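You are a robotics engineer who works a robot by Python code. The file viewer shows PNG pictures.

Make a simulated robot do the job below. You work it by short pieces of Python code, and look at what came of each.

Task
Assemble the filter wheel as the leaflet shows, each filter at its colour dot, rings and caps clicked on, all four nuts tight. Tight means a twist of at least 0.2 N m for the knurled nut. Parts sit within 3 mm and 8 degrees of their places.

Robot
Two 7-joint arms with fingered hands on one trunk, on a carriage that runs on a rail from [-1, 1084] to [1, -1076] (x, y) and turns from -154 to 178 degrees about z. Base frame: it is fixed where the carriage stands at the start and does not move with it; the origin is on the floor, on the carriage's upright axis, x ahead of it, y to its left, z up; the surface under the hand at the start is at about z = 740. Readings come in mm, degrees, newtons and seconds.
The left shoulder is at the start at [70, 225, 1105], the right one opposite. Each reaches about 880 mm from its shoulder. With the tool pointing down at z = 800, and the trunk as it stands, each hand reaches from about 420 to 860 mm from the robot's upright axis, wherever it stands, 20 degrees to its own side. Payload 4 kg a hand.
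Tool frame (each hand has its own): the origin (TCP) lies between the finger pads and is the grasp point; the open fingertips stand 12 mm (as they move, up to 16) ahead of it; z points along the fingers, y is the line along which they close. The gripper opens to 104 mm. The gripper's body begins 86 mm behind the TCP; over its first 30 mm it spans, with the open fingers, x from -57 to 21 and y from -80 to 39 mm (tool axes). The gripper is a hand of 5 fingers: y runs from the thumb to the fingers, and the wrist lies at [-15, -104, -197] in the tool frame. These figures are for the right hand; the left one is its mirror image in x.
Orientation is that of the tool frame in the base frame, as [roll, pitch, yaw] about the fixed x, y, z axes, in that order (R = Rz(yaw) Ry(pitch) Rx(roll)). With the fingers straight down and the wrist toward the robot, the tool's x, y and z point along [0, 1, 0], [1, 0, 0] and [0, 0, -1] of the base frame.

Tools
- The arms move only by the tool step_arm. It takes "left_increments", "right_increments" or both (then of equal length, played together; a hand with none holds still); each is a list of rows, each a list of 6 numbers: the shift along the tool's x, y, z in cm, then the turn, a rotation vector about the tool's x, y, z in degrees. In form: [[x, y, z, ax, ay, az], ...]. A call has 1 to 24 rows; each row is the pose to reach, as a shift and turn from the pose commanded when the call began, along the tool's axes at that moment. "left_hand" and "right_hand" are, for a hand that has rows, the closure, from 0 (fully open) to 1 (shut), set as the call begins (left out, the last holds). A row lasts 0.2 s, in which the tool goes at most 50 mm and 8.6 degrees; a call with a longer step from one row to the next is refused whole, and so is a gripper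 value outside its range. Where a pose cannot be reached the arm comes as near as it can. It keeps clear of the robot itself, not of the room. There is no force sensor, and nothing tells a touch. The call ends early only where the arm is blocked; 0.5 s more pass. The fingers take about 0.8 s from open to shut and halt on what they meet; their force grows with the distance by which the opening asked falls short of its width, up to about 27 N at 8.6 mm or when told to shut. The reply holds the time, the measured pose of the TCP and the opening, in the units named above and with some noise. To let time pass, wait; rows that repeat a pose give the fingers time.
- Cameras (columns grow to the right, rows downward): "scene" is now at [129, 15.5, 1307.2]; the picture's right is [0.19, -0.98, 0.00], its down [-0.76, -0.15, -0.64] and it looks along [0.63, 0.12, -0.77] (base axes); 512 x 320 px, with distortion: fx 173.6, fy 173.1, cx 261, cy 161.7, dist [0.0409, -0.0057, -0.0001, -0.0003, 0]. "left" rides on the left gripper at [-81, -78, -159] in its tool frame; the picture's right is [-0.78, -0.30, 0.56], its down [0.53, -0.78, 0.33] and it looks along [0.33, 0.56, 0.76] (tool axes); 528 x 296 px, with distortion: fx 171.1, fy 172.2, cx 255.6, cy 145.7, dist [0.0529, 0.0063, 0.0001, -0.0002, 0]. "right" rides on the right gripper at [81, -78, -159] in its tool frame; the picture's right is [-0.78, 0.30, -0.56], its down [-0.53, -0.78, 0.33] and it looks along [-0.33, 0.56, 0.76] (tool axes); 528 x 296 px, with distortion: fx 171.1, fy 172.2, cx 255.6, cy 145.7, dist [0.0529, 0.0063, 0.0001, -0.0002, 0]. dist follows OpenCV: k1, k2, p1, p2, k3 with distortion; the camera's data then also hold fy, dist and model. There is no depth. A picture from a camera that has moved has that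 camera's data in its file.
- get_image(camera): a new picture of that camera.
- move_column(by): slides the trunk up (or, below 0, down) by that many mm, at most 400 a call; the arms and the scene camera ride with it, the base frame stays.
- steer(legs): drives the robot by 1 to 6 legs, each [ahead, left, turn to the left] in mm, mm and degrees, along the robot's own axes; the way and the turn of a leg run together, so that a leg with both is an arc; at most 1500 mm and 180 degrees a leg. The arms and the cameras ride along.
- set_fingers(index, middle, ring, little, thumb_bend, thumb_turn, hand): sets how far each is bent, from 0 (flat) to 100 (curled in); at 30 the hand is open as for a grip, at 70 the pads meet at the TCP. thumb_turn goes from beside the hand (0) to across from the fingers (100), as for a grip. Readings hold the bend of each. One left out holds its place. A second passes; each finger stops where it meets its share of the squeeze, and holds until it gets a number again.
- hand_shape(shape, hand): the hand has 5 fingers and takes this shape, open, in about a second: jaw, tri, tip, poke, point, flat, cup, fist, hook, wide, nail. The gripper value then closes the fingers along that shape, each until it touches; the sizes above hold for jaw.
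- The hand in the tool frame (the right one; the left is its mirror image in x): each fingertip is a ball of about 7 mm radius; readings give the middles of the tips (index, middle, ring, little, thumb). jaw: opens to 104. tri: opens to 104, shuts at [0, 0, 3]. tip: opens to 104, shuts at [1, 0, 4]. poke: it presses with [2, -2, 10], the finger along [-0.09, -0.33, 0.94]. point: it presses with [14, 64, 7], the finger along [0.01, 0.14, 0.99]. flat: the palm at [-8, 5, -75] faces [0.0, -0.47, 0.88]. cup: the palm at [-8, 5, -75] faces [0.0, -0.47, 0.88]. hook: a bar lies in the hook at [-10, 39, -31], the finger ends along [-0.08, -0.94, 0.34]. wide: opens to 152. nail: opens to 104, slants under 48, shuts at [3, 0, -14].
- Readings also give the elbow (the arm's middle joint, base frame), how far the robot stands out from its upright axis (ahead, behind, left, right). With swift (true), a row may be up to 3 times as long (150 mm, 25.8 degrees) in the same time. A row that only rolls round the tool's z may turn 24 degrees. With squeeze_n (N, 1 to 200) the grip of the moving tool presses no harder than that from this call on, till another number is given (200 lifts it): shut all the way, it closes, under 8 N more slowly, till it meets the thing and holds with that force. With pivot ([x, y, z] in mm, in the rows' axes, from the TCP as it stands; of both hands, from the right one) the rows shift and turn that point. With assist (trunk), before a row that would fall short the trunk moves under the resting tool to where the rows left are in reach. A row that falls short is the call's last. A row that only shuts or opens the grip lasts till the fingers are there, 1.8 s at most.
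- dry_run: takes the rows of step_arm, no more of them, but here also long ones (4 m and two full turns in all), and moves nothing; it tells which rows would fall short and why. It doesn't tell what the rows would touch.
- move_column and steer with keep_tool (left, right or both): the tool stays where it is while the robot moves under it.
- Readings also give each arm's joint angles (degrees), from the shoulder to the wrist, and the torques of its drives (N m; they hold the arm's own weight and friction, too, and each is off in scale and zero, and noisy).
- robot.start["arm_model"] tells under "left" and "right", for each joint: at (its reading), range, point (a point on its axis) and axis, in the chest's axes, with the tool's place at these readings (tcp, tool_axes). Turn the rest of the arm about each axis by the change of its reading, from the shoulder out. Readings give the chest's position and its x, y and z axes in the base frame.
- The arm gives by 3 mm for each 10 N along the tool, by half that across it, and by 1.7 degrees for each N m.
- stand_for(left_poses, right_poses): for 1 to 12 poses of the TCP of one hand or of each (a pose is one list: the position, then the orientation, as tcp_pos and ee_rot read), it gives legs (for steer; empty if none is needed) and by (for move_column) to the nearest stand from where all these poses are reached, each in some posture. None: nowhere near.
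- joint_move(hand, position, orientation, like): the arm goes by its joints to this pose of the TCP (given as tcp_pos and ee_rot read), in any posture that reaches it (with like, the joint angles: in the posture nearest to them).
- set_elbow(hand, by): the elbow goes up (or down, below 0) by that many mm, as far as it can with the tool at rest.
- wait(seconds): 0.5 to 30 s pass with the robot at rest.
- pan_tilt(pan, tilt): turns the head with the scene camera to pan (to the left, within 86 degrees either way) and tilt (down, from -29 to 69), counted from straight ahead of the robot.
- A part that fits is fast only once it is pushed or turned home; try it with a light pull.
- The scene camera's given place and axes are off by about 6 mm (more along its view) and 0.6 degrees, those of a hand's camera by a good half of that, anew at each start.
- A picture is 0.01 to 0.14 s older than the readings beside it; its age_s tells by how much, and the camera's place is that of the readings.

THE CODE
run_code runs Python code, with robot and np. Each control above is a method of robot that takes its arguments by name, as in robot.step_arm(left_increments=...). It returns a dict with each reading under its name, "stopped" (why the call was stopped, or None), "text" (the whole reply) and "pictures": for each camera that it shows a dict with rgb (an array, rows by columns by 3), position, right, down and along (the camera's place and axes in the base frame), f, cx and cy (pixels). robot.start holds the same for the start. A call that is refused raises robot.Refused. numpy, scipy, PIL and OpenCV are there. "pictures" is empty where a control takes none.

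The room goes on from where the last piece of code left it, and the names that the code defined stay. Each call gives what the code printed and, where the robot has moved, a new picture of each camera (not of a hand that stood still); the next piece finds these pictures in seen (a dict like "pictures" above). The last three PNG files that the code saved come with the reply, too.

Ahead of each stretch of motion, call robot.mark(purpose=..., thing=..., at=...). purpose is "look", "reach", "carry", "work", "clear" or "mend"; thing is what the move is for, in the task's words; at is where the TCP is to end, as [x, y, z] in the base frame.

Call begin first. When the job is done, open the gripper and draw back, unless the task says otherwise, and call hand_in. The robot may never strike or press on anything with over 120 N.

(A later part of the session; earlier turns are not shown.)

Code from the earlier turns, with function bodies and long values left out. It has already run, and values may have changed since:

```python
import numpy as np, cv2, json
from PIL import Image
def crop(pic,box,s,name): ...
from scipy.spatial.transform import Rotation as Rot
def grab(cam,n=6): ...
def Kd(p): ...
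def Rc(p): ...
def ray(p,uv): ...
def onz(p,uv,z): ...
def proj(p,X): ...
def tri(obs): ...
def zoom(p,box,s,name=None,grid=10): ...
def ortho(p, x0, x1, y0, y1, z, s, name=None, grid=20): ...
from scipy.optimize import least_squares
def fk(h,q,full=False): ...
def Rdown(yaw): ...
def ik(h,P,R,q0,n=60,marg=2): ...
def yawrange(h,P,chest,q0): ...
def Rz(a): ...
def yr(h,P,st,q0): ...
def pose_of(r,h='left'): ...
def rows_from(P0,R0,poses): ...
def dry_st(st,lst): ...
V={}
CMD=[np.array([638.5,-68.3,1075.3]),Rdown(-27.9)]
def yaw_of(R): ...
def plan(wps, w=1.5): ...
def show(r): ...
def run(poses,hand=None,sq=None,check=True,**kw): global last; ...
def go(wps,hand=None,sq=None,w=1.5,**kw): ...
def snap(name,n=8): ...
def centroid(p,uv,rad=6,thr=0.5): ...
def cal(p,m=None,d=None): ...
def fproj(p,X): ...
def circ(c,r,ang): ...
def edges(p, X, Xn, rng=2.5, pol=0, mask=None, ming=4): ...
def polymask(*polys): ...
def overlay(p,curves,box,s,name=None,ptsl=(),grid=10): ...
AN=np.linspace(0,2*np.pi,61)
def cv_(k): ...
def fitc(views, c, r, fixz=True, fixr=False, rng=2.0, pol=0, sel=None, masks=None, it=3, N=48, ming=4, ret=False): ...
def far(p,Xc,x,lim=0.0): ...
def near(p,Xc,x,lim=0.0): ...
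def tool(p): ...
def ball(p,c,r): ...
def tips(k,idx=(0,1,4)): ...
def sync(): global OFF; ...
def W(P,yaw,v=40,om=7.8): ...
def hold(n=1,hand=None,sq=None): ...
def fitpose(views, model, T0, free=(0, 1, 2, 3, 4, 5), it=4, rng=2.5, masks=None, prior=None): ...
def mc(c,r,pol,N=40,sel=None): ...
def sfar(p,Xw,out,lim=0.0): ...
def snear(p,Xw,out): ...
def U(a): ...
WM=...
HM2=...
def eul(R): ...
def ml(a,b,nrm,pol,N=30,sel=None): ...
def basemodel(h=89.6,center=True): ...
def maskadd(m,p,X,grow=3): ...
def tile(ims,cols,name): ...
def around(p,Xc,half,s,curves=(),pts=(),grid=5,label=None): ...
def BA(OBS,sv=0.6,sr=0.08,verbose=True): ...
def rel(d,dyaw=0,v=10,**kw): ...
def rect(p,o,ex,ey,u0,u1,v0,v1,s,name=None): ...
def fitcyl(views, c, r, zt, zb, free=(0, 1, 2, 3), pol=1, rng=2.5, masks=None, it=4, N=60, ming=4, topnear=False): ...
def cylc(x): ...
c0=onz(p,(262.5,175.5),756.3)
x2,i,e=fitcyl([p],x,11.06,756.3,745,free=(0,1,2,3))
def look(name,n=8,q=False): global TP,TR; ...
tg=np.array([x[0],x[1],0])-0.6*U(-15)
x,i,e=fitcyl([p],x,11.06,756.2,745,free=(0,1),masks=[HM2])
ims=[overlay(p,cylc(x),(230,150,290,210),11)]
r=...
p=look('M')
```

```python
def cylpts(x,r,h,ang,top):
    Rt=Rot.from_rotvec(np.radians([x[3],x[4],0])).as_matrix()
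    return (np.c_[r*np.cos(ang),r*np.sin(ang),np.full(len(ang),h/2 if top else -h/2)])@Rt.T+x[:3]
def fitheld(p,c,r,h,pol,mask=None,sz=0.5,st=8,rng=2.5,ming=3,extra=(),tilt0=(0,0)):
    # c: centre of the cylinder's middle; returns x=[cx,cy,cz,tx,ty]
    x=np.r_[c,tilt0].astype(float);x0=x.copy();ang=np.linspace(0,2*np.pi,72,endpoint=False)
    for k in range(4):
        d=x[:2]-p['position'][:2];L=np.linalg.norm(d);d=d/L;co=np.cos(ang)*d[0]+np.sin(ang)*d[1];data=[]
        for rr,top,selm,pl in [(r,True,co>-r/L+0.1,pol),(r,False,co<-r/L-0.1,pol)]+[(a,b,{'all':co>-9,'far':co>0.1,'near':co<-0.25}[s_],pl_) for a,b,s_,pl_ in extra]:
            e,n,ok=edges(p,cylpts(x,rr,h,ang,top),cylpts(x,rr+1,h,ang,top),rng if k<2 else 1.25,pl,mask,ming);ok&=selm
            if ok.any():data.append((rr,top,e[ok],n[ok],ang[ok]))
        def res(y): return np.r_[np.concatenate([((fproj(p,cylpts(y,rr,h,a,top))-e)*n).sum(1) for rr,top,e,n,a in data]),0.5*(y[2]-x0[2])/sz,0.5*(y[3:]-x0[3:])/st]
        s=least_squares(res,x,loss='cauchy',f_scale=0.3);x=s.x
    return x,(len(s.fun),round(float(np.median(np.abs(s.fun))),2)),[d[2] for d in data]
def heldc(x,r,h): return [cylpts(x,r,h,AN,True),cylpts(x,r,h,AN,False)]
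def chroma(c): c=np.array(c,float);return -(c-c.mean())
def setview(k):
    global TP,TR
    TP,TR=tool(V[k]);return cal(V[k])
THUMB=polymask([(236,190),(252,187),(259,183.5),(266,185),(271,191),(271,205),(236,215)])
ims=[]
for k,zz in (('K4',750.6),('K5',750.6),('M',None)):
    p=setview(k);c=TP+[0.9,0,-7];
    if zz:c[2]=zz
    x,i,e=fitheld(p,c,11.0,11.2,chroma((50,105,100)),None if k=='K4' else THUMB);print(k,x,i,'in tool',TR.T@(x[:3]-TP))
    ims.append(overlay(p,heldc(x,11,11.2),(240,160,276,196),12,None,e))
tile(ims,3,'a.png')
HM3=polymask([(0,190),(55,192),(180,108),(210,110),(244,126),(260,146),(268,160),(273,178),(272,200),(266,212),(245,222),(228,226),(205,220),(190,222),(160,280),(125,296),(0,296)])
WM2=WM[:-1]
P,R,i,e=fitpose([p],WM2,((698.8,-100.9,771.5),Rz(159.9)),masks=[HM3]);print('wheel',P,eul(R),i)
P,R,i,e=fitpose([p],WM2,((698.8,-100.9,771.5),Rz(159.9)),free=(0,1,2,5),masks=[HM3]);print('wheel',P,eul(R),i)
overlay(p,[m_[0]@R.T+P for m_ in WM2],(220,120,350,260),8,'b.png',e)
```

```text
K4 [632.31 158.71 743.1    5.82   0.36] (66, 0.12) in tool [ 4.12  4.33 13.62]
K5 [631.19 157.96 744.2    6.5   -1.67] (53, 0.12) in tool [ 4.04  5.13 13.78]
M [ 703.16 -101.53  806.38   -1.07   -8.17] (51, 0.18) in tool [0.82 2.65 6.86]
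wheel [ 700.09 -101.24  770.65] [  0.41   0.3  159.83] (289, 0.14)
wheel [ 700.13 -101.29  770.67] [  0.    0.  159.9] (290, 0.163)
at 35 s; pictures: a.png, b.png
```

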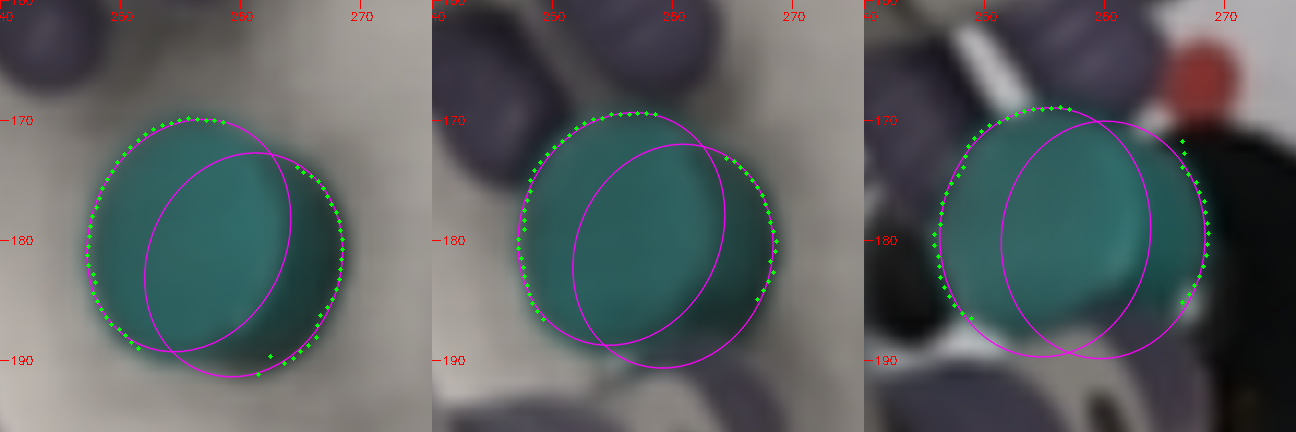

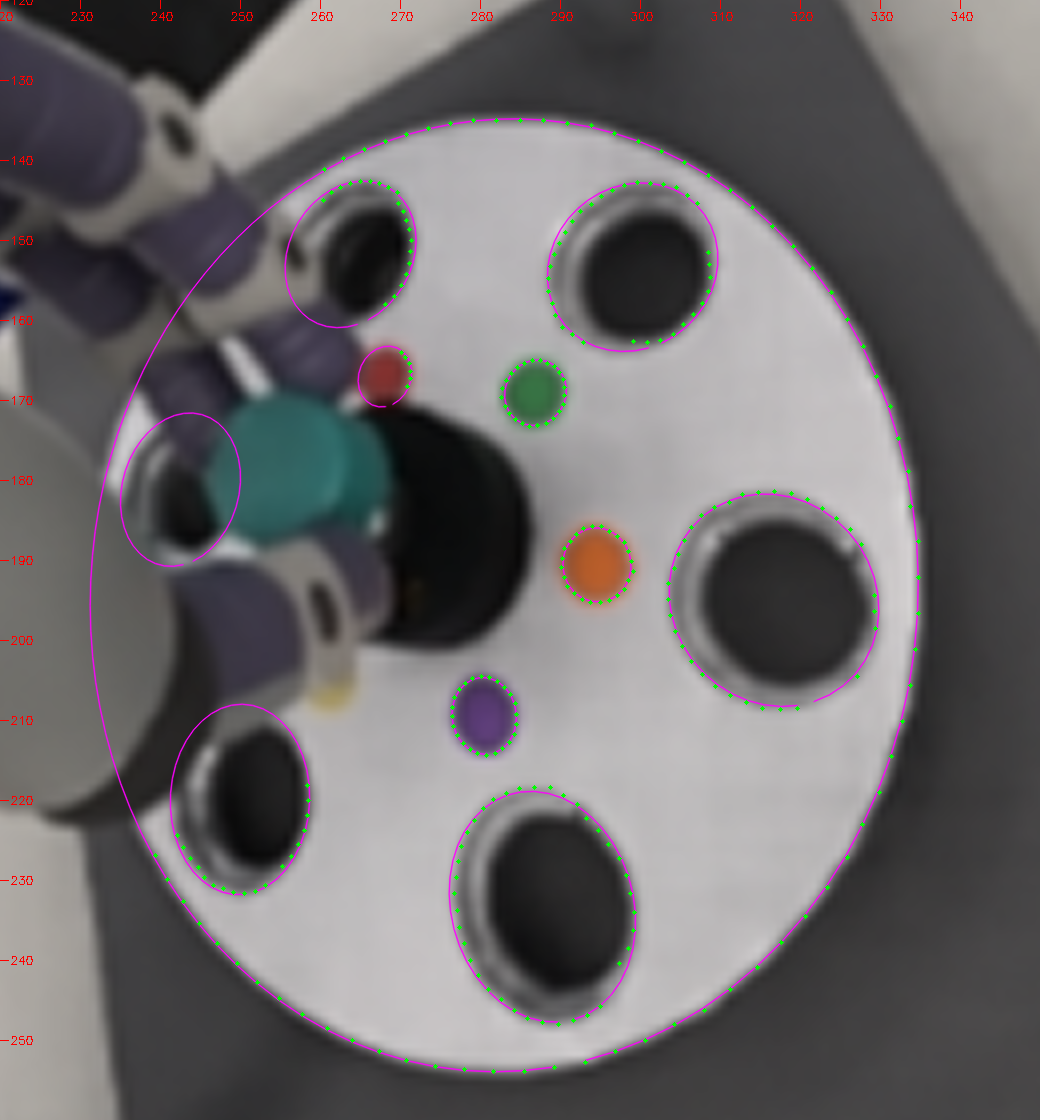

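```python
def rob(r,s=0.3): return np.sign(r)*s*np.sqrt(np.log1p((r/s)**2))
def fitheld(p,c,r,h,pol,mask=None,sz=0.4,st=10,rng=2.5,ming=3,extra=(),tilt0=(0,0),sb=0.3):
    x=np.r_[c,tilt0,0].astype(float);x0=x.copy();ang=np.linspace(0,2*np.pi,72,endpoint=False)
    for k in range(4):
        d=x[:2]-p['position'][:2];L=np.linalg.norm(d);d=d/L;co=np.cos(ang)*d[0]+np.sin(ang)*d[1];data=[]
        for j,(rr,top,selm,pl) in enumerate([(r,True,co>-r/L+0.1,pol),(r,False,co<-r/L-0.1,pol)]+[(a,b,{'all':co>-9,'far':co>0.1,'near':co<-0.3}[s_],pl_) for a,b,s_,pl_ in extra]):
            if pl is None: continue
            e,n,ok=edges(p,cylpts(x,rr,h,ang,top),cylpts(x,rr+1,h,ang,top),rng if k<2 else 1.25,pl,mask,ming);ok&=selm
            if ok.any():data.append((rr,top,e[ok],n[ok],ang[ok],j<2))
        def rs(y): return np.concatenate([((fproj(p,cylpts(y,rr+y[5]*b,h,a,top))-e)*n).sum(1) for rr,top,e,n,a,b in data])
        def res(y): return np.r_[rob(rs(y)),0.5*(y[2]-x0[2])/sz,0.5*(y[3:5]-x0[3:5])/st,0.5*y[5]/sb]
        s=least_squares(res,x);x=s.x
    return x,(len(s.fun),round(float(np.median(np.abs(rs(x)))),2)),[d[2] for d in data]
ims=[]
for k,zz in (('K4',750.6),('K5',750.6),('M',None)):
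    p=setview(k);c=TP+[0.9,0,-7.2];
    if zz:c[2]=zz
    x,i,e=fitheld(p,c,11.0,11.2,chroma((50,105,100)),None if k=='K4' else THUMB,extra=[(10.6,True,'near',-1)]);print(k,x,i,'in tool',TR.T@(x[:3]-TP))
    ims.append(overlay(p,heldc(x,11,11.2),(240,160,276,196),12,None,e))
for k in ('K4','K5','M'):
    im=zoom(V[k],(240,160,276,196),12).astype(float);ims.append(np.clip((im-20)*2.3,0,255).astype(np.uint8))
tile(ims,3,'a.png')
```

```text
K4 [627.96 155.95 750.51   4.18   0.33  -0.54] (87, 0.17) in tool [0.33 0.82 6.22]
K5 [627.6  155.6  750.52  -1.89  -3.26  -0.47] (71, 0.18) in tool [0.81 2.25 7.47]
M [ 703.18 -101.23  806.07    1.41   -1.6     0.12] (69, 0.15) in tool [1.12 2.59 7.17]
at 35 s; pictures: a.png
```

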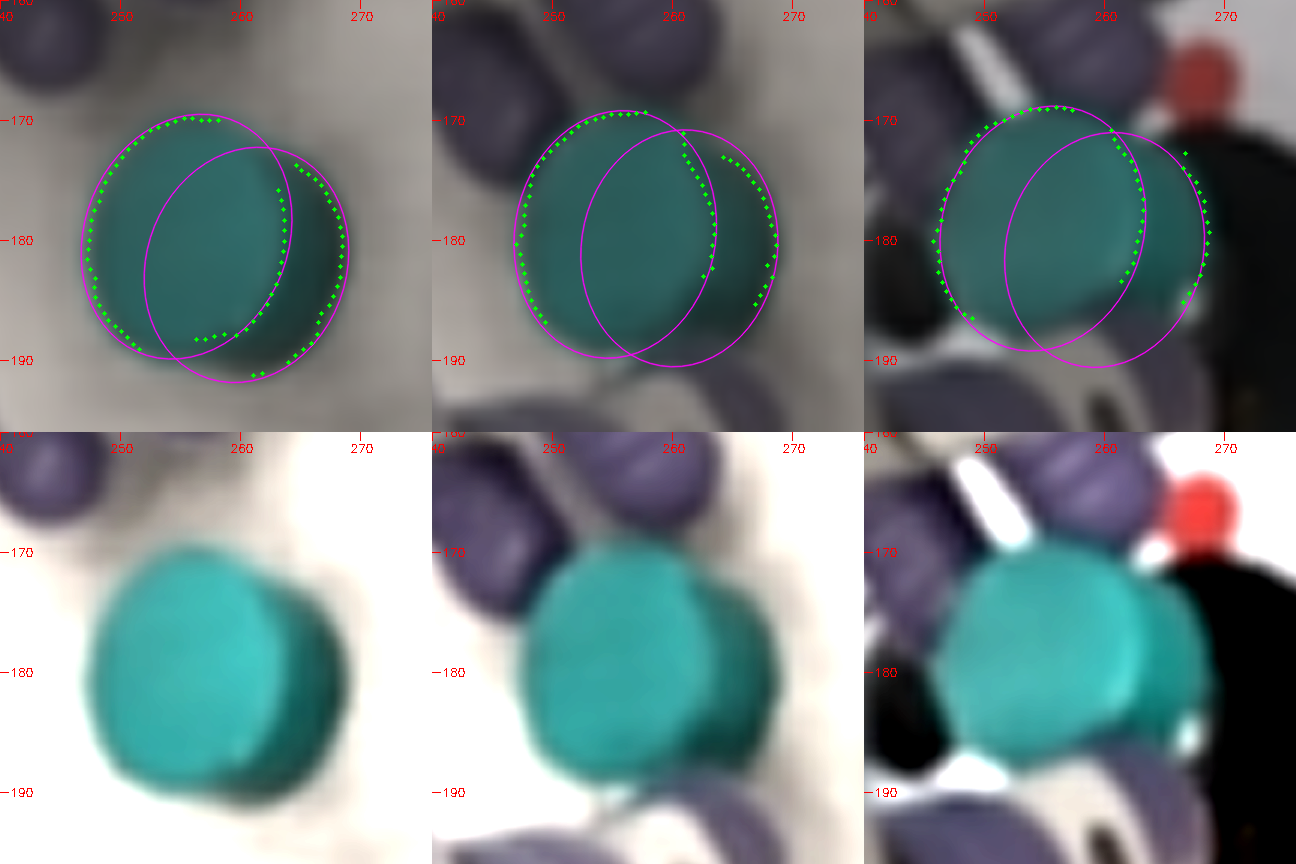

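```python
r=rel((-3.2,-0.2,-2.5),0,4)
p=look('M2')
x,i,e=fitheld(p,TP+TR@[1.1,2.6,7.2],11.0,11.2,chroma((50,105,100)),THUMB,extra=[(10.6,True,'near',-1)],st=3);print(x,i,'in tool',TR.T@(x[:3]-TP))
P,R,i,e2=fitpose([p],WM2,((698.8,-100.9,771.2),Rz(159.9)),free=(0,1,2,5),masks=[HM3]);print('wheel',P,eul(R),i)
overlay(p,heldc(x,11,11.2)+[circ(P+[0,0,16],17.3,AN),circ(P+[0,0,24.7],5,AN)],(235,155,295,210),14,'a.png',e)
```

```text
t 35.6 tcp [ 698.7 -100.8  811. ] yaw -14.8 rot [179.9, 0.2, 75.2] cmd [ 697.02 -100.95  811.28] w 13.5  
M2 true [ 697.17 -100.8   811.15] yaw -14.88 tilt [-0.01 -0.09] true-cmd [ 0.14  0.15 -0.13] dz -0.35
[ 700.01 -100.66  803.97    0.86   -1.02    0.07] (70, 0.12) in tool [0.88 2.71 7.18]
wheel [ 698.84 -100.27  770.06] [  0.     0.   159.82] (276, 0.139)
at 36 s; pictures: scene, a.png
```

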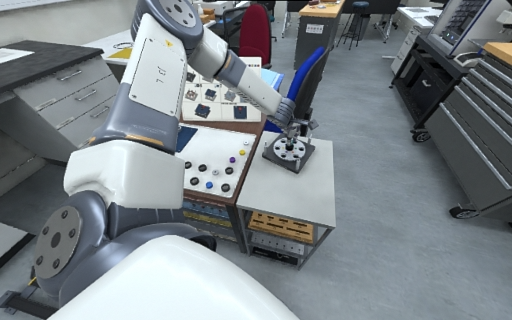

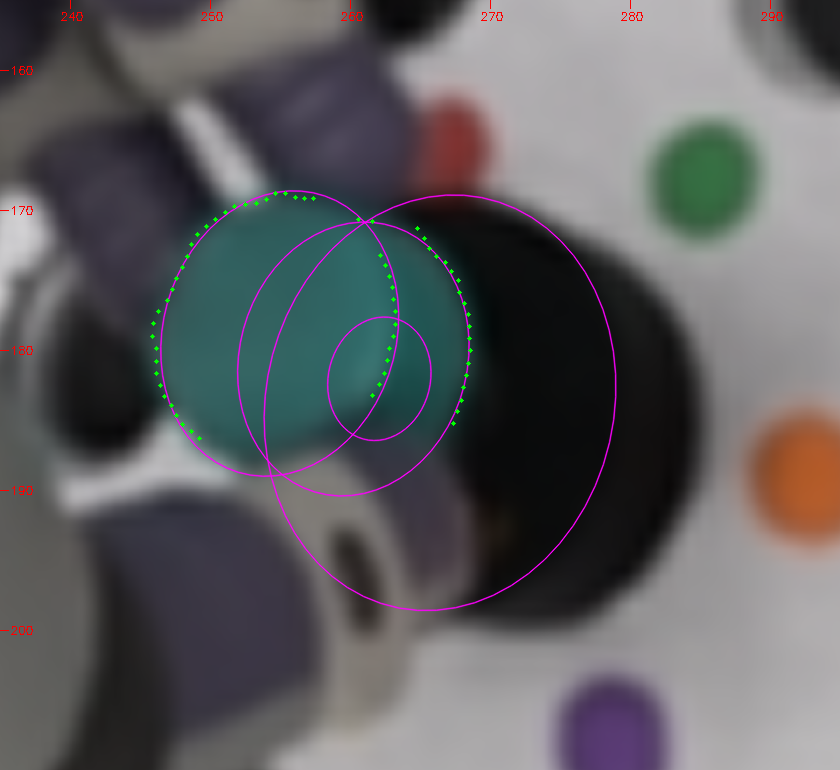

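```python
def wheelfit(p,mask,zfix=None,P0=None):
    P0=np.array(WP if P0 is None else P0,float)
    if zfix:P0[2]=zfix
    P,R,i,e=fitpose([p],WM2,(P0,WR),free=(0,1,5) if zfix else (0,1,2,5),masks=[mask]);return P,R,i
WP=np.array([698.8,-100.9,770.8]);WR=Rz(159.85)
for k in range(2):
    p=look('M3')
    x,i,e=fitheld(p,TP+TR@[1.1,2.6,7.2],11.0,11.2,chroma((50,105,100)),THUMB,extra=[(10.6,True,'near',-1)],st=3);print(x,i,'in tool',TR.T@(x[:3]-TP),p['age_s'])
    print(wheelfit(p,HM3)[0],wheelfit(p,HM3,770.8)[0])
```

```text
M3 true [ 697.17 -100.8   811.15] yaw -14.88 tilt [-0.01 -0.09] true-cmd [ 0.14  0.15 -0.13] dz -0.35
[ 700.04 -100.61  803.98    1.52   -1.08    0.11] (69, 0.15) in tool [0.94 2.73 7.17] 0.106
[ 698.84 -100.27  770.06] [ 698.63 -100.38  770.8 ]
M3 true [ 697.17 -100.8   811.15] yaw -14.88 tilt [-0.01 -0.09] true-cmd [ 0.14  0.15 -0.13] dz -0.35
[ 700.   -100.57  803.98    1.32   -1.02    0.09] (69, 0.12) in tool [0.97 2.67 7.17] 0.106
[ 698.84 -100.28  770.06] [ 698.63 -100.38  770.8 ]
at 36 s; pictures: none, as the robot has not moved
```

```python
robot.mark(purpose='work',thing='press the teal cap onto the axle',at=[697,-101,798])
c=CMD[0].copy()
r=go([(c+[-1.3,0.1,-1],CMD[1],2),(c+[-1.3,0.1,-12.5],CMD[1],3.5)],w=1)
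p=look('M4');print(r['left_fingertips'],r['left_joint torques'])
x,i,e=fitheld(p,TP+TR@[1.1,2.6,7.2],11.0,11.2,chroma((50,105,100)),THUMB,extra=[(10.6,True,'near',-1)],st=3);print(x,i,'in tool',TR.T@(x[:3]-TP))
P=wheelfit(p,HM3)[0];print(P,wheelfit(p,HM3,770.8)[0])
overlay(p,heldc(x,11,11.2)+[circ(P+[0,0,16],17.3,AN)],(230,152,290,207),14,'a.png',e)
```

```text
t 37.3 tcp [ 697.1 -100.7  799.6] yaw -14.8 rot [179.8, 0.2, 75.2] cmd [ 695.72 -100.85  798.78] w 11.9  
M4 true [ 695.96 -100.15  799.93] yaw -14.84 tilt [ 0.15 -0.14] true-cmd [0.24 0.7  1.16] dz -0.78
[[-9.4, 13.1, 4.8], [8.3, 14.1, 3.6], [25.1, -3.6, -66.0], [36.6, -5.8, -70.8], [0.4, -14.5, 2.7]] [12.74, 2.9, 6.35, -1.58, -0.11, 0.19, 0.05]
[699.22 -99.69 792.76   0.28  -1.47   0.05] (73, 0.1) in tool [1.3  3.01 7.18]
[698.94 -99.89 769.99] [ 698.72 -100.    770.8 ]
at 37 s; pictures: scene, left, a.png
```

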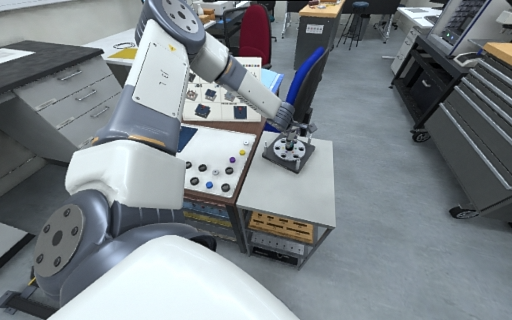

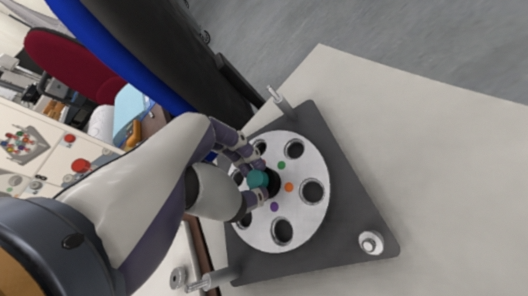

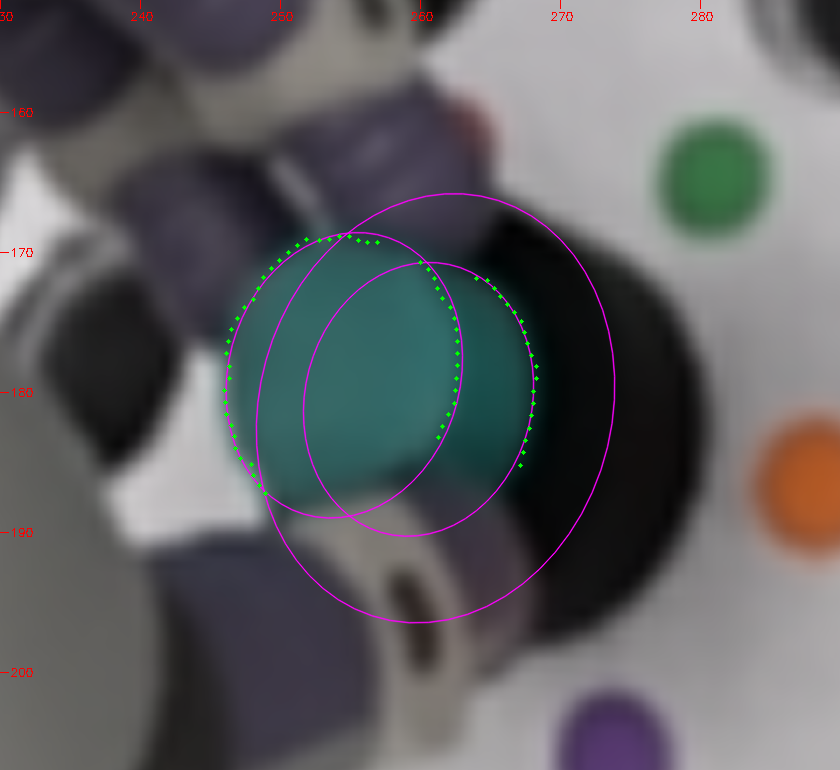

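```python
r=rel((0,0,-5),0,2.5)
p=look('M5');print(r['left_fingertips'],r['left_joint torques'])
P=wheelfit(p,HM3)[0];print(P,wheelfit(p,HM3,770.8)[0])
def onaxis(p,xy,z0,r,h,pol,mask,**kw):
    # height of a level cylinder known to stand on the vertical through xy
    x,i,e=fitheld(p,(xy[0],xy[1],z0),r,h,pol,mask,sz=0.05,st=0.05,**kw)
    v=x[:3]-p['position'];o=p['position'];t=((np.array(xy[:2])-o[:2])@v[:2])/(v[:2]@v[:2]);Q=o+t*v
    return Q[2],np.linalg.norm(Q[:2]-xy[:2]),x,e
for k in ('M4','M5'):
    q=setview(k);P=wheelfit(q,HM3)[0];z,lat,x,e=onaxis(q,P[:2],792,11,11.2,chroma((50,105,100)),THUMB);print(k,'cap bottom over wheel top',z-5.6-P[2],lat,'tcp over wheel',TP[2]-P[2])
overlay(p,heldc(x,11,11.2)+[circ(P+[0,0,16],17.3,AN)],(230,152,290,207),14,'a.png',e)
```

```text
t 38.2 tcp [ 696.  -102.4  800.4] yaw -14.8 rot [179.6, 0.1, 75.2] cmd [ 695.72 -100.85  793.78] w 13.4  
M5 true [696.37 -99.67 800.1 ] yaw -14.86 tilt [ 0.33 -0.17] true-cmd [0.65 1.18 6.32] dz 0.71
[[-7.7, 12.7, 3.1], [8.7, 13.8, 3.9], [25.1, -3.6, -66.0], [36.6, -5.8, -70.8], [0.4, -14.5, 2.7]] [8.37, 2.5, 4.8, -0.12, 0.32, 0.34, 0.01]
[699.04 -98.9  771.38] [699.16 -98.79 770.8 ]
M4 cap bottom over wheel top 17.674447810455263 0.024053340012001104 tcp over wheel 29.947080617850247
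M5 cap bottom over wheel top 17.4200634260186 0.13687026214364964 tcp over wheel 28.71665931766313
at 38 s; pictures: scene, a.png
```

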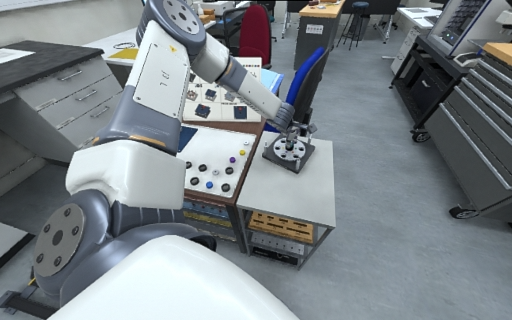

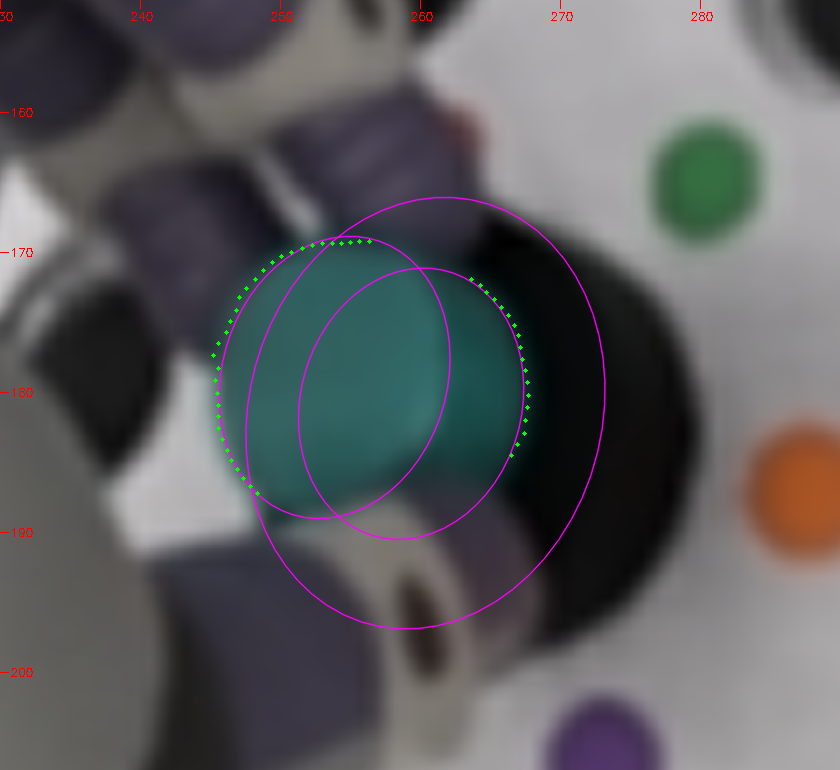

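```python
robot.mark(purpose='work',thing='light pull on the teal cap',at=[697,-101,804])
c=CMD[0].copy()
r=go([(c+[0,0,5.5],CMD[1],4),(c+[0,0,10],CMD[1],1.5)],sq=4,w=1)
p=look('M6');print(r['left_fingertips'],r['left_joint torques'])
P=wheelfit(p,HM3)[0];z,lat,x,e=onaxis(p,P[:2],794,11,11.2,chroma((50,105,100)),THUMB);print('cap bottom over wheel top',z-5.6-P[2],lat,'tcp over wheel',TP[2]-P[2],P)
overlay(p,heldc(x,11,11.2)+[circ(P+[0,0,16],17.3,AN)],(230,152,290,207),14,'a.png',e)
```

```text
t 39.5 tcp [ 696.7 -100.3  803. ] yaw -14.8 rot [-180.0, 0.1, 75.2] cmd [ 695.72 -100.85  803.78] w 14.7  
M6 true [ 695.99 -101.39  802.75] yaw -14.85 tilt [-0.09 -0.18] true-cmd [ 0.27 -0.54 -1.03] dz 0.59
[[-8.0, 15.0, 3.8], [8.7, 13.8, 3.9], [25.8, -4.8, -64.6], [36.9, -7.2, -68.7], [1.1, -16.4, 3.3]] [15.07, 3.05, 7.86, -1.65, -0.35, 0.3, 0.12]
cap bottom over wheel top 18.995176343381672 0.03905725645548895 tcp over wheel 31.780176760501263 [ 698.91 -101.26  770.97]
at 40 s; pictures: scene, left, a.png
```

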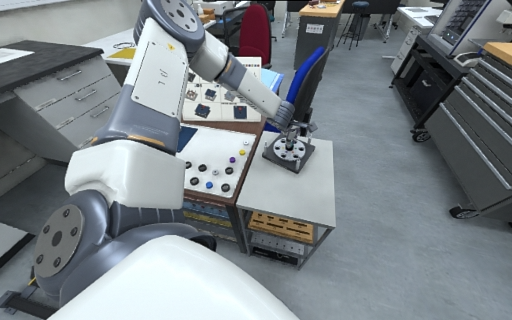

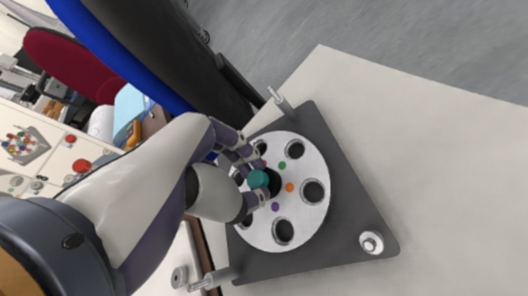

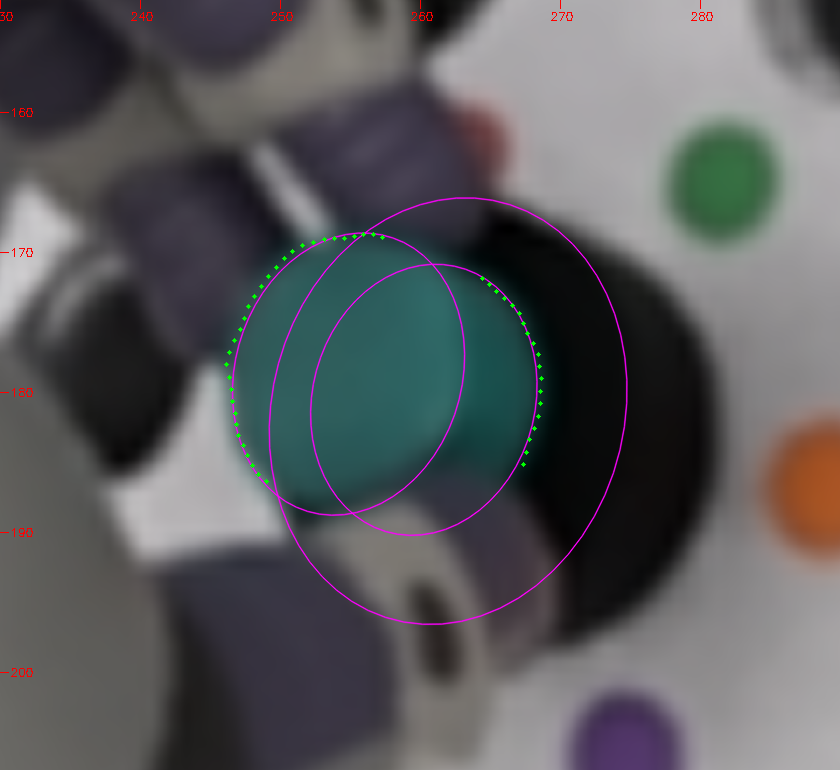

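```python
robot.mark(purpose='work',thing='press the teal cap home with the fingertips',at=[695,-100,803])
c=CMD[0].copy()
r=run([(c+[0,0,-1.5],CMD[1]),(c+[0,0,-1.5],CMD[1]),(c+[0,0,5],CMD[1]),(c+[-0.6,0.2,12],CMD[1]),(c+[-1.0,0.3,14],CMD[1])],hand=0.68,sq=200,check=False)
p=look('M7')
P=wheelfit(p,HM3)[0];z,lat,x,e=onaxis(p,P[:2],793,11,11.2,chroma((50,105,100)),THUMB);print('cap bottom over wheel top',z-5.6-P[2],lat,'tcp over wheel',TP[2]-P[2],P)
ims=[overlay(p,heldc(x,11,11.2)+[circ(P+[0,0,16],17.3,AN)],(235,152,295,207),11,None,e)]
r=hold(1,1.0);print(r['left_fingertips'])
p=look('M8');ims.append(overlay(p,tips('M8'),(235,152,295,207),11));tile(ims,2,'a.png')
print('axle in tool',TR.T@(np.r_[wheelfit(p,HM3)[0][:2],799]-TP))
```

```text
t 41.0 tcp [ 694.4 -102.2  818.6] yaw -14.8 rot [-180.0, 0.1, 75.2] cmd [ 694.72 -100.55  817.78] w 32.9  
M7 true [ 693.44 -100.95  818.49] yaw -14.87 tilt [-0.02 -0.15] true-cmd [-1.29 -0.39  0.71] dz 0.26
cap bottom over wheel top 17.443266428981474 0.2503851212881789 tcp over wheel 47.139821590340716 [ 698.4  -100.65  771.35]
t 42.8 tcp [ 694.5 -102.1  818.5] yaw -14.8 rot [-180.0, 0.1, 75.2] cmd [ 694.72 -100.55  817.78] w 0.0  
[[-7.6, 2.5, 4.6], [9.5, 3.2, 2.2], [25.3, -7.1, -58.7], [36.4, -7.6, -64.0], [1.1, -1.4, 2.6]]
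M8 true [ 693.51 -100.91  818.39] yaw -14.86 tilt [-0.02 -0.14] true-cmd [-1.21 -0.36  0.61] dz 0.27
axle in tool [ 1.67  4.68 19.38]
at 43 s; pictures: scene, left, a.png
```

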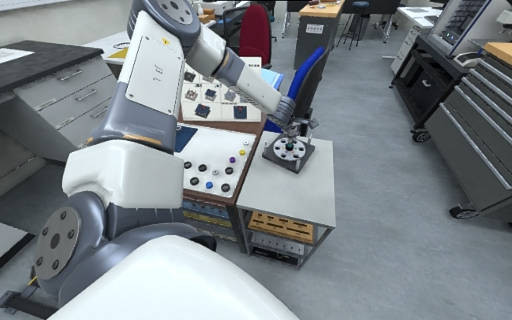

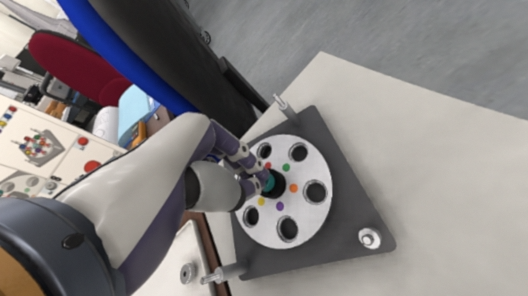

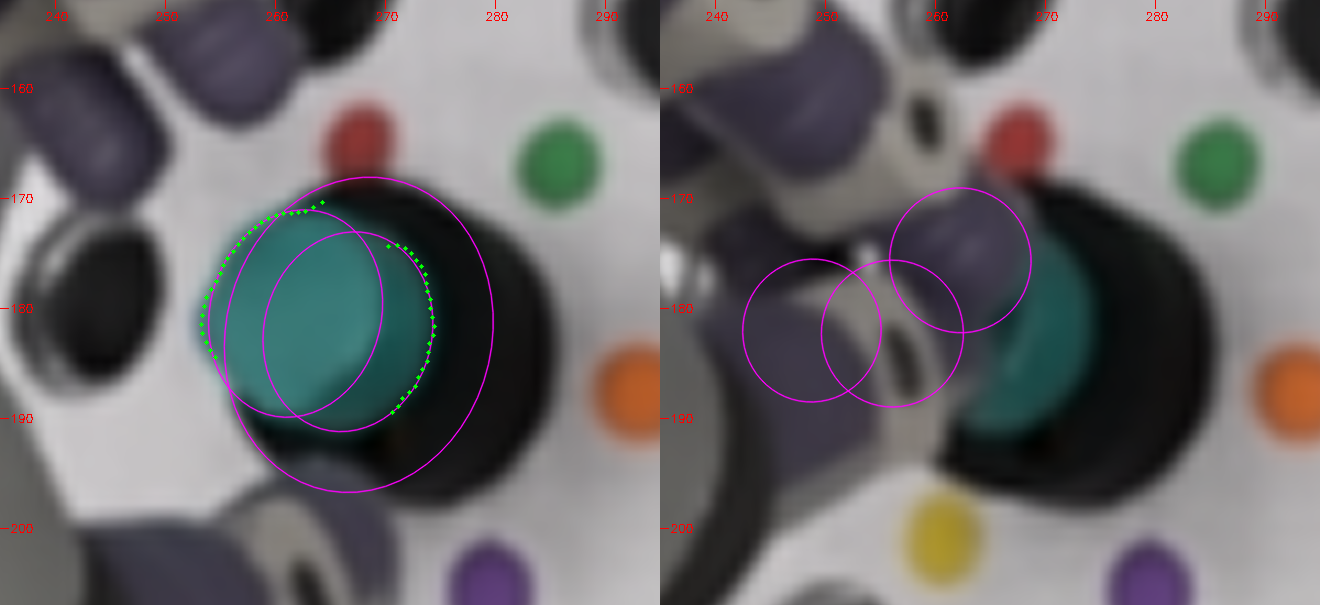

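```python
c=CMD[0]+CMD[1]@[0.7,3.0,0]
r=go([(c+[0,0,-3],CMD[1],4),(np.r_[c[:2],802.5],CMD[1],3)],w=1)
p=look('M9');print(r['left_fingertips'],r['left_joint torques'])
P=wheelfit(p,HM3)[0];print('tcp over wheel',TP[2]-P[2],P)
overlay(p,[circ(P+[0,0,16],17.3,AN),circ(P+[0,0,16],11,AN),circ(P+[0,0,17.4],11,AN)],(235,152,295,207),14,'a.png')
```

```text
t 44.3 tcp [ 699.3 -102.1  812.4] yaw -14.8 rot [179.5, 0.3, 75.2] cmd [ 697.8  -100.65  802.5 ] w 0.0  
M9 true [ 697.83 -100.82  811.96] yaw -14.83 tilt [ 0.43 -0.38] true-cmd [ 0.03 -0.17  9.46] dz 1.02
[[-8.1, 1.3, 2.5], [10.4, 2.0, 2.2], [24.7, -5.4, -64.7], [36.3, -4.8, -69.8], [0.6, -0.1, 1.4]] [7.12, 3.07, 4.39, -0.11, 0.22, 0.45, 0.04]
tcp over wheel 40.70568473294827 [698.61 -99.61 771.26]
at 44 s; pictures: scene, left, a.png
```

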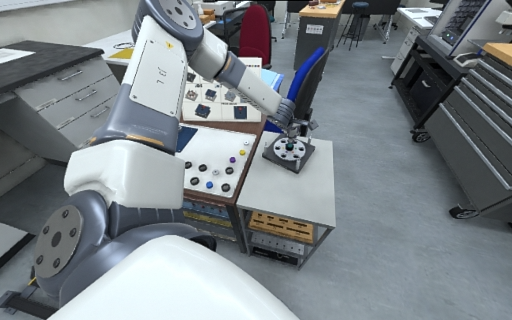

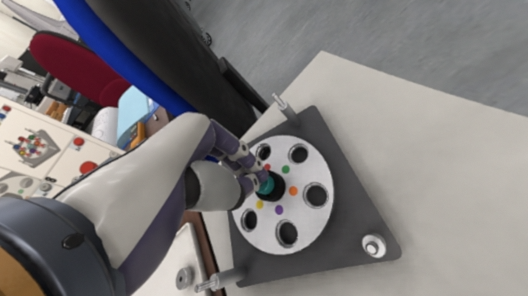

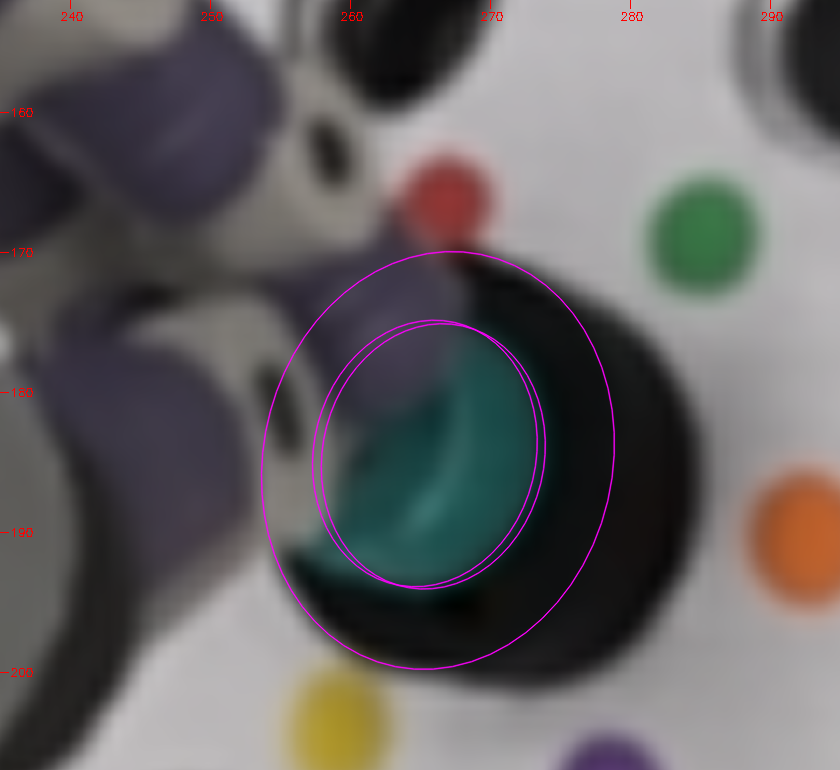

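```python
def rimz(p,xy,z0,r,pol,mask=None,lim=0.5,nearside=True,ming=4):
    ang=np.linspace(0,2*np.pi,120,endpoint=False);z=z0
    d=np.array(xy[:2])-p['position'][:2];d/=np.linalg.norm(d);co=np.cos(ang)*d[0]+np.sin(ang)*d[1]
    for k in range(3):
        e,n,ok=edges(p,circ((xy[0],xy[1],z),r,ang),circ((xy[0],xy[1],z),r+1,ang),2,pol,mask,ming);ok&=(co<-lim) if nearside else (co>lim)
        s=least_squares(lambda y:((fproj(p,circ((xy[0],xy[1],y[0]),r,ang[ok]))-e[ok])*n[ok]).sum(1),[z],loss='cauchy',f_scale=0.3);z=s.x[0]
    return z,int(ok.sum())
for k in ('M4','M5','M6','M7','M8','M9'):
    q=setview(k);P=wheelfit(q,HM3)[0]
    z,n=rimz(q,P,P[2]+17,11,chroma((50,105,100)),lim=0.7);zh,n2=rimz(q,P,P[2],17.3,1,lim=0.7)
    print(k,'cap rim %.2f'%(z-P[2]),n,'hub foot %.2f'%(zh-P[2]),'diff %.2f'%(z-zh))
```

```text
M4 cap rim 17.47 26 hub foot -0.42 diff 17.89
M5 cap rim 17.21 26 hub foot -0.46 diff 17.66
M6 cap rim 18.76 26 hub foot -0.78 diff 19.54
M7 cap rim 17.72 30 hub foot -0.60 diff 18.32
M8 cap rim 17.58 30 hub foot -0.74 diff 18.33
M9 cap rim 16.61 31 hub foot -0.79 diff 17.39
at 44 s; pictures: none, as the robot has not moved
```

```python
robot.mark(purpose='work',thing='light pull on the teal cap',at=[697,-101,806])
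c=CMD[0].copy();c[:2]+=(CMD[1]@[0,-0.8,0])[:2]
r=run([(np.r_[c[:2],z],CMD[1]) for z in (809,814.5)],check=False)
r=run([(np.r_[c[:2],z],CMD[1]) for z in (815,815,812,806,801.5,800.5)],hand=0.68,check=False)
p=look('M10');P=wheelfit(p,HM3)[0];print('rim',rimz(p,P,P[2]+17,11,chroma((50,105,100)),lim=0.7)[0]-P[2],'axle in tool',TR.T@(np.r_[P[:2],799]-TP))
r=hold(1,1.0,4);print(r['left_fingertips'])
r=rel((0,0,5),0,1.7)
p=look('M11');P=wheelfit(p,HM3)[0];print('rim',rimz(p,P,P[2]+17,11,chroma((50,105,100)),lim=0.7)[0]-P[2],'tcp over wheel',TP[2]-P[2],P,r['left_fingertips'])
overlay(p,[circ(P+[0,0,16],17.3,AN),circ(P+[0,0,16.6],11,AN)],(235,152,295,207),14,'a.png')
```

```text
t 45.2 tcp [ 697.2 -100.6  814.6] yaw -14.8 rot [180.0, 0.1, 75.2] cmd [ 697.03 -100.45  814.5 ] w 0.0  
t 47.5 tcp [ 697.1 -100.8  801. ] yaw -14.8 rot [180.0, 0.1, 75.2] cmd [ 697.03 -100.45  800.5 ] w 32.4  
M10 true [ 696.02 -101.26  800.78] yaw -14.78 tilt [-0.06 -0.14] true-cmd [-1.01 -0.82  0.28] dz 0.52
rim 17.030762686011258 axle in tool [1.02 2.4  1.77]
t 49.0 tcp [ 696.9 -100.7  801. ] yaw -14.8 rot [180.0, 0.1, 75.2] cmd [ 697.03 -100.45  800.5 ] w 15.1  
[[-8.4, 15.1, 3.4], [9.6, 16.5, 3.9], [24.3, -6.3, -59.6], [37.7, -7.9, -66.3], [-0.3, -15.8, 3.2]]
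t 50.2 tcp [ 696.8 -101.2  804.6] yaw -14.8 rot [180.0, 0.1, 75.2] cmd [ 697.03 -100.45  805.5 ] w 15.4  
M11 true [ 697.45 -100.85  804.75] yaw -14.84 tilt [-0.07 -0.17] true-cmd [ 0.42 -0.4  -0.75] dz -0.36
rim 16.95908118897887 tcp over wheel 33.227942747549605 [ 699.57 -100.84  771.53] [[-9.0, 13.6, 3.7], [9.5, 14.6, 4.5], [24.6, -6.5, -61.2], [36.4, -6.2, -67.5], [-0.3, -15.8, 3.2]]
at 50 s; pictures: scene, left, a.png
```

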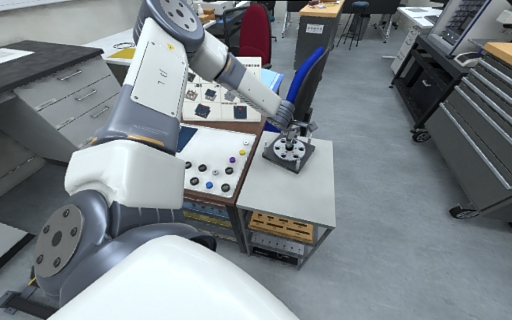

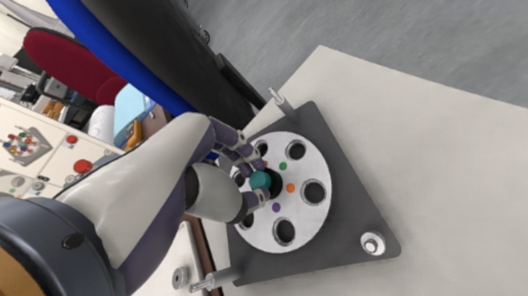

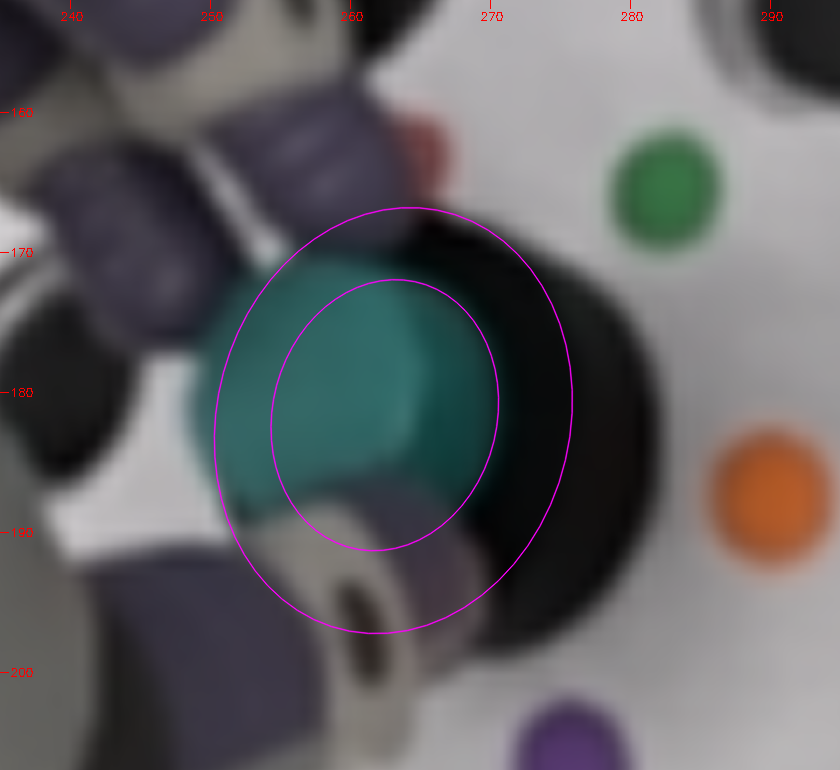

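```python
def inplane(k,uv,xt):
    P,R=tool(V[k]);p=cal(V[k]);v=ray(p,uv)@R;o=R.T@(p['position']-P)
    return o+v*((xt-o[0])/v[:,0])[:,None]
print('index discs',inplane('K4',[(252.5,141.5),(238.5,128.5)],-17))
print('index outer',inplane('K4',[(258,148),(251,137),(236,122.5),(222,119),(208,114)],-9))
print('thumb disc',inplane('K4',[(264.5,210.5)],-10))
print('thumb outer',inplane('K4',[(268,220),(262,221),(247,225),(235,233),(222,231)],0))
k='K4';P,R=tool(V[k]);p=cal(V[k])
im=rect(p,P+R@[-9,0,0],R[:,1],-R[:,2],-90,90,-20,110,5);im2=rect(p,P,R[:,1],-R[:,2],-90,90,-20,110,5)
for q in (im,im2):
    for y in range(-80,90,20):cv2.line(q,((y+90)*5,0),((y+90)*5,650),(255,0,0),1);cv2.putText(q,str(y),((y+90)*5+2,640),0,0.45,(255,0,0),1)
    for z in range(0,110,20):cv2.line(q,(0,(110-z)*5),(900,(110-z)*5),(255,0,0),1);cv2.putText(q,str(-z),(2,(110-z)*5-2),0,0.45,(255,0,0),1)
Image.fromarray(im).save('a.png');Image.fromarray(im2).save('b.png')
ortho(cal(V['L0']),400,780,60,620,756,2.4,'c.png',20)
```

```text
index discs [[-17.    37.78  -9.15]
 [-17.    45.39 -31.23]]
index outer [[ -9.    44.95  17.78]
 [ -9.    59.42   9.2 ]
 [ -9.    69.4  -17.38]
 [ -9.    57.84 -44.34]
 [ -9.    51.31 -64.53]]
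thumb disc [[-10.   -37.63 -19.74]]
thumb outer [[  0.   -41.33  -0.31]
 [  0.   -42.26 -11.52]
 [  0.   -45.23 -35.16]
 [  0.   -50.07 -51.06]
 [  0.   -48.29 -63.12]]
at 50 s; pictures: a.png, b.png, c.png
```

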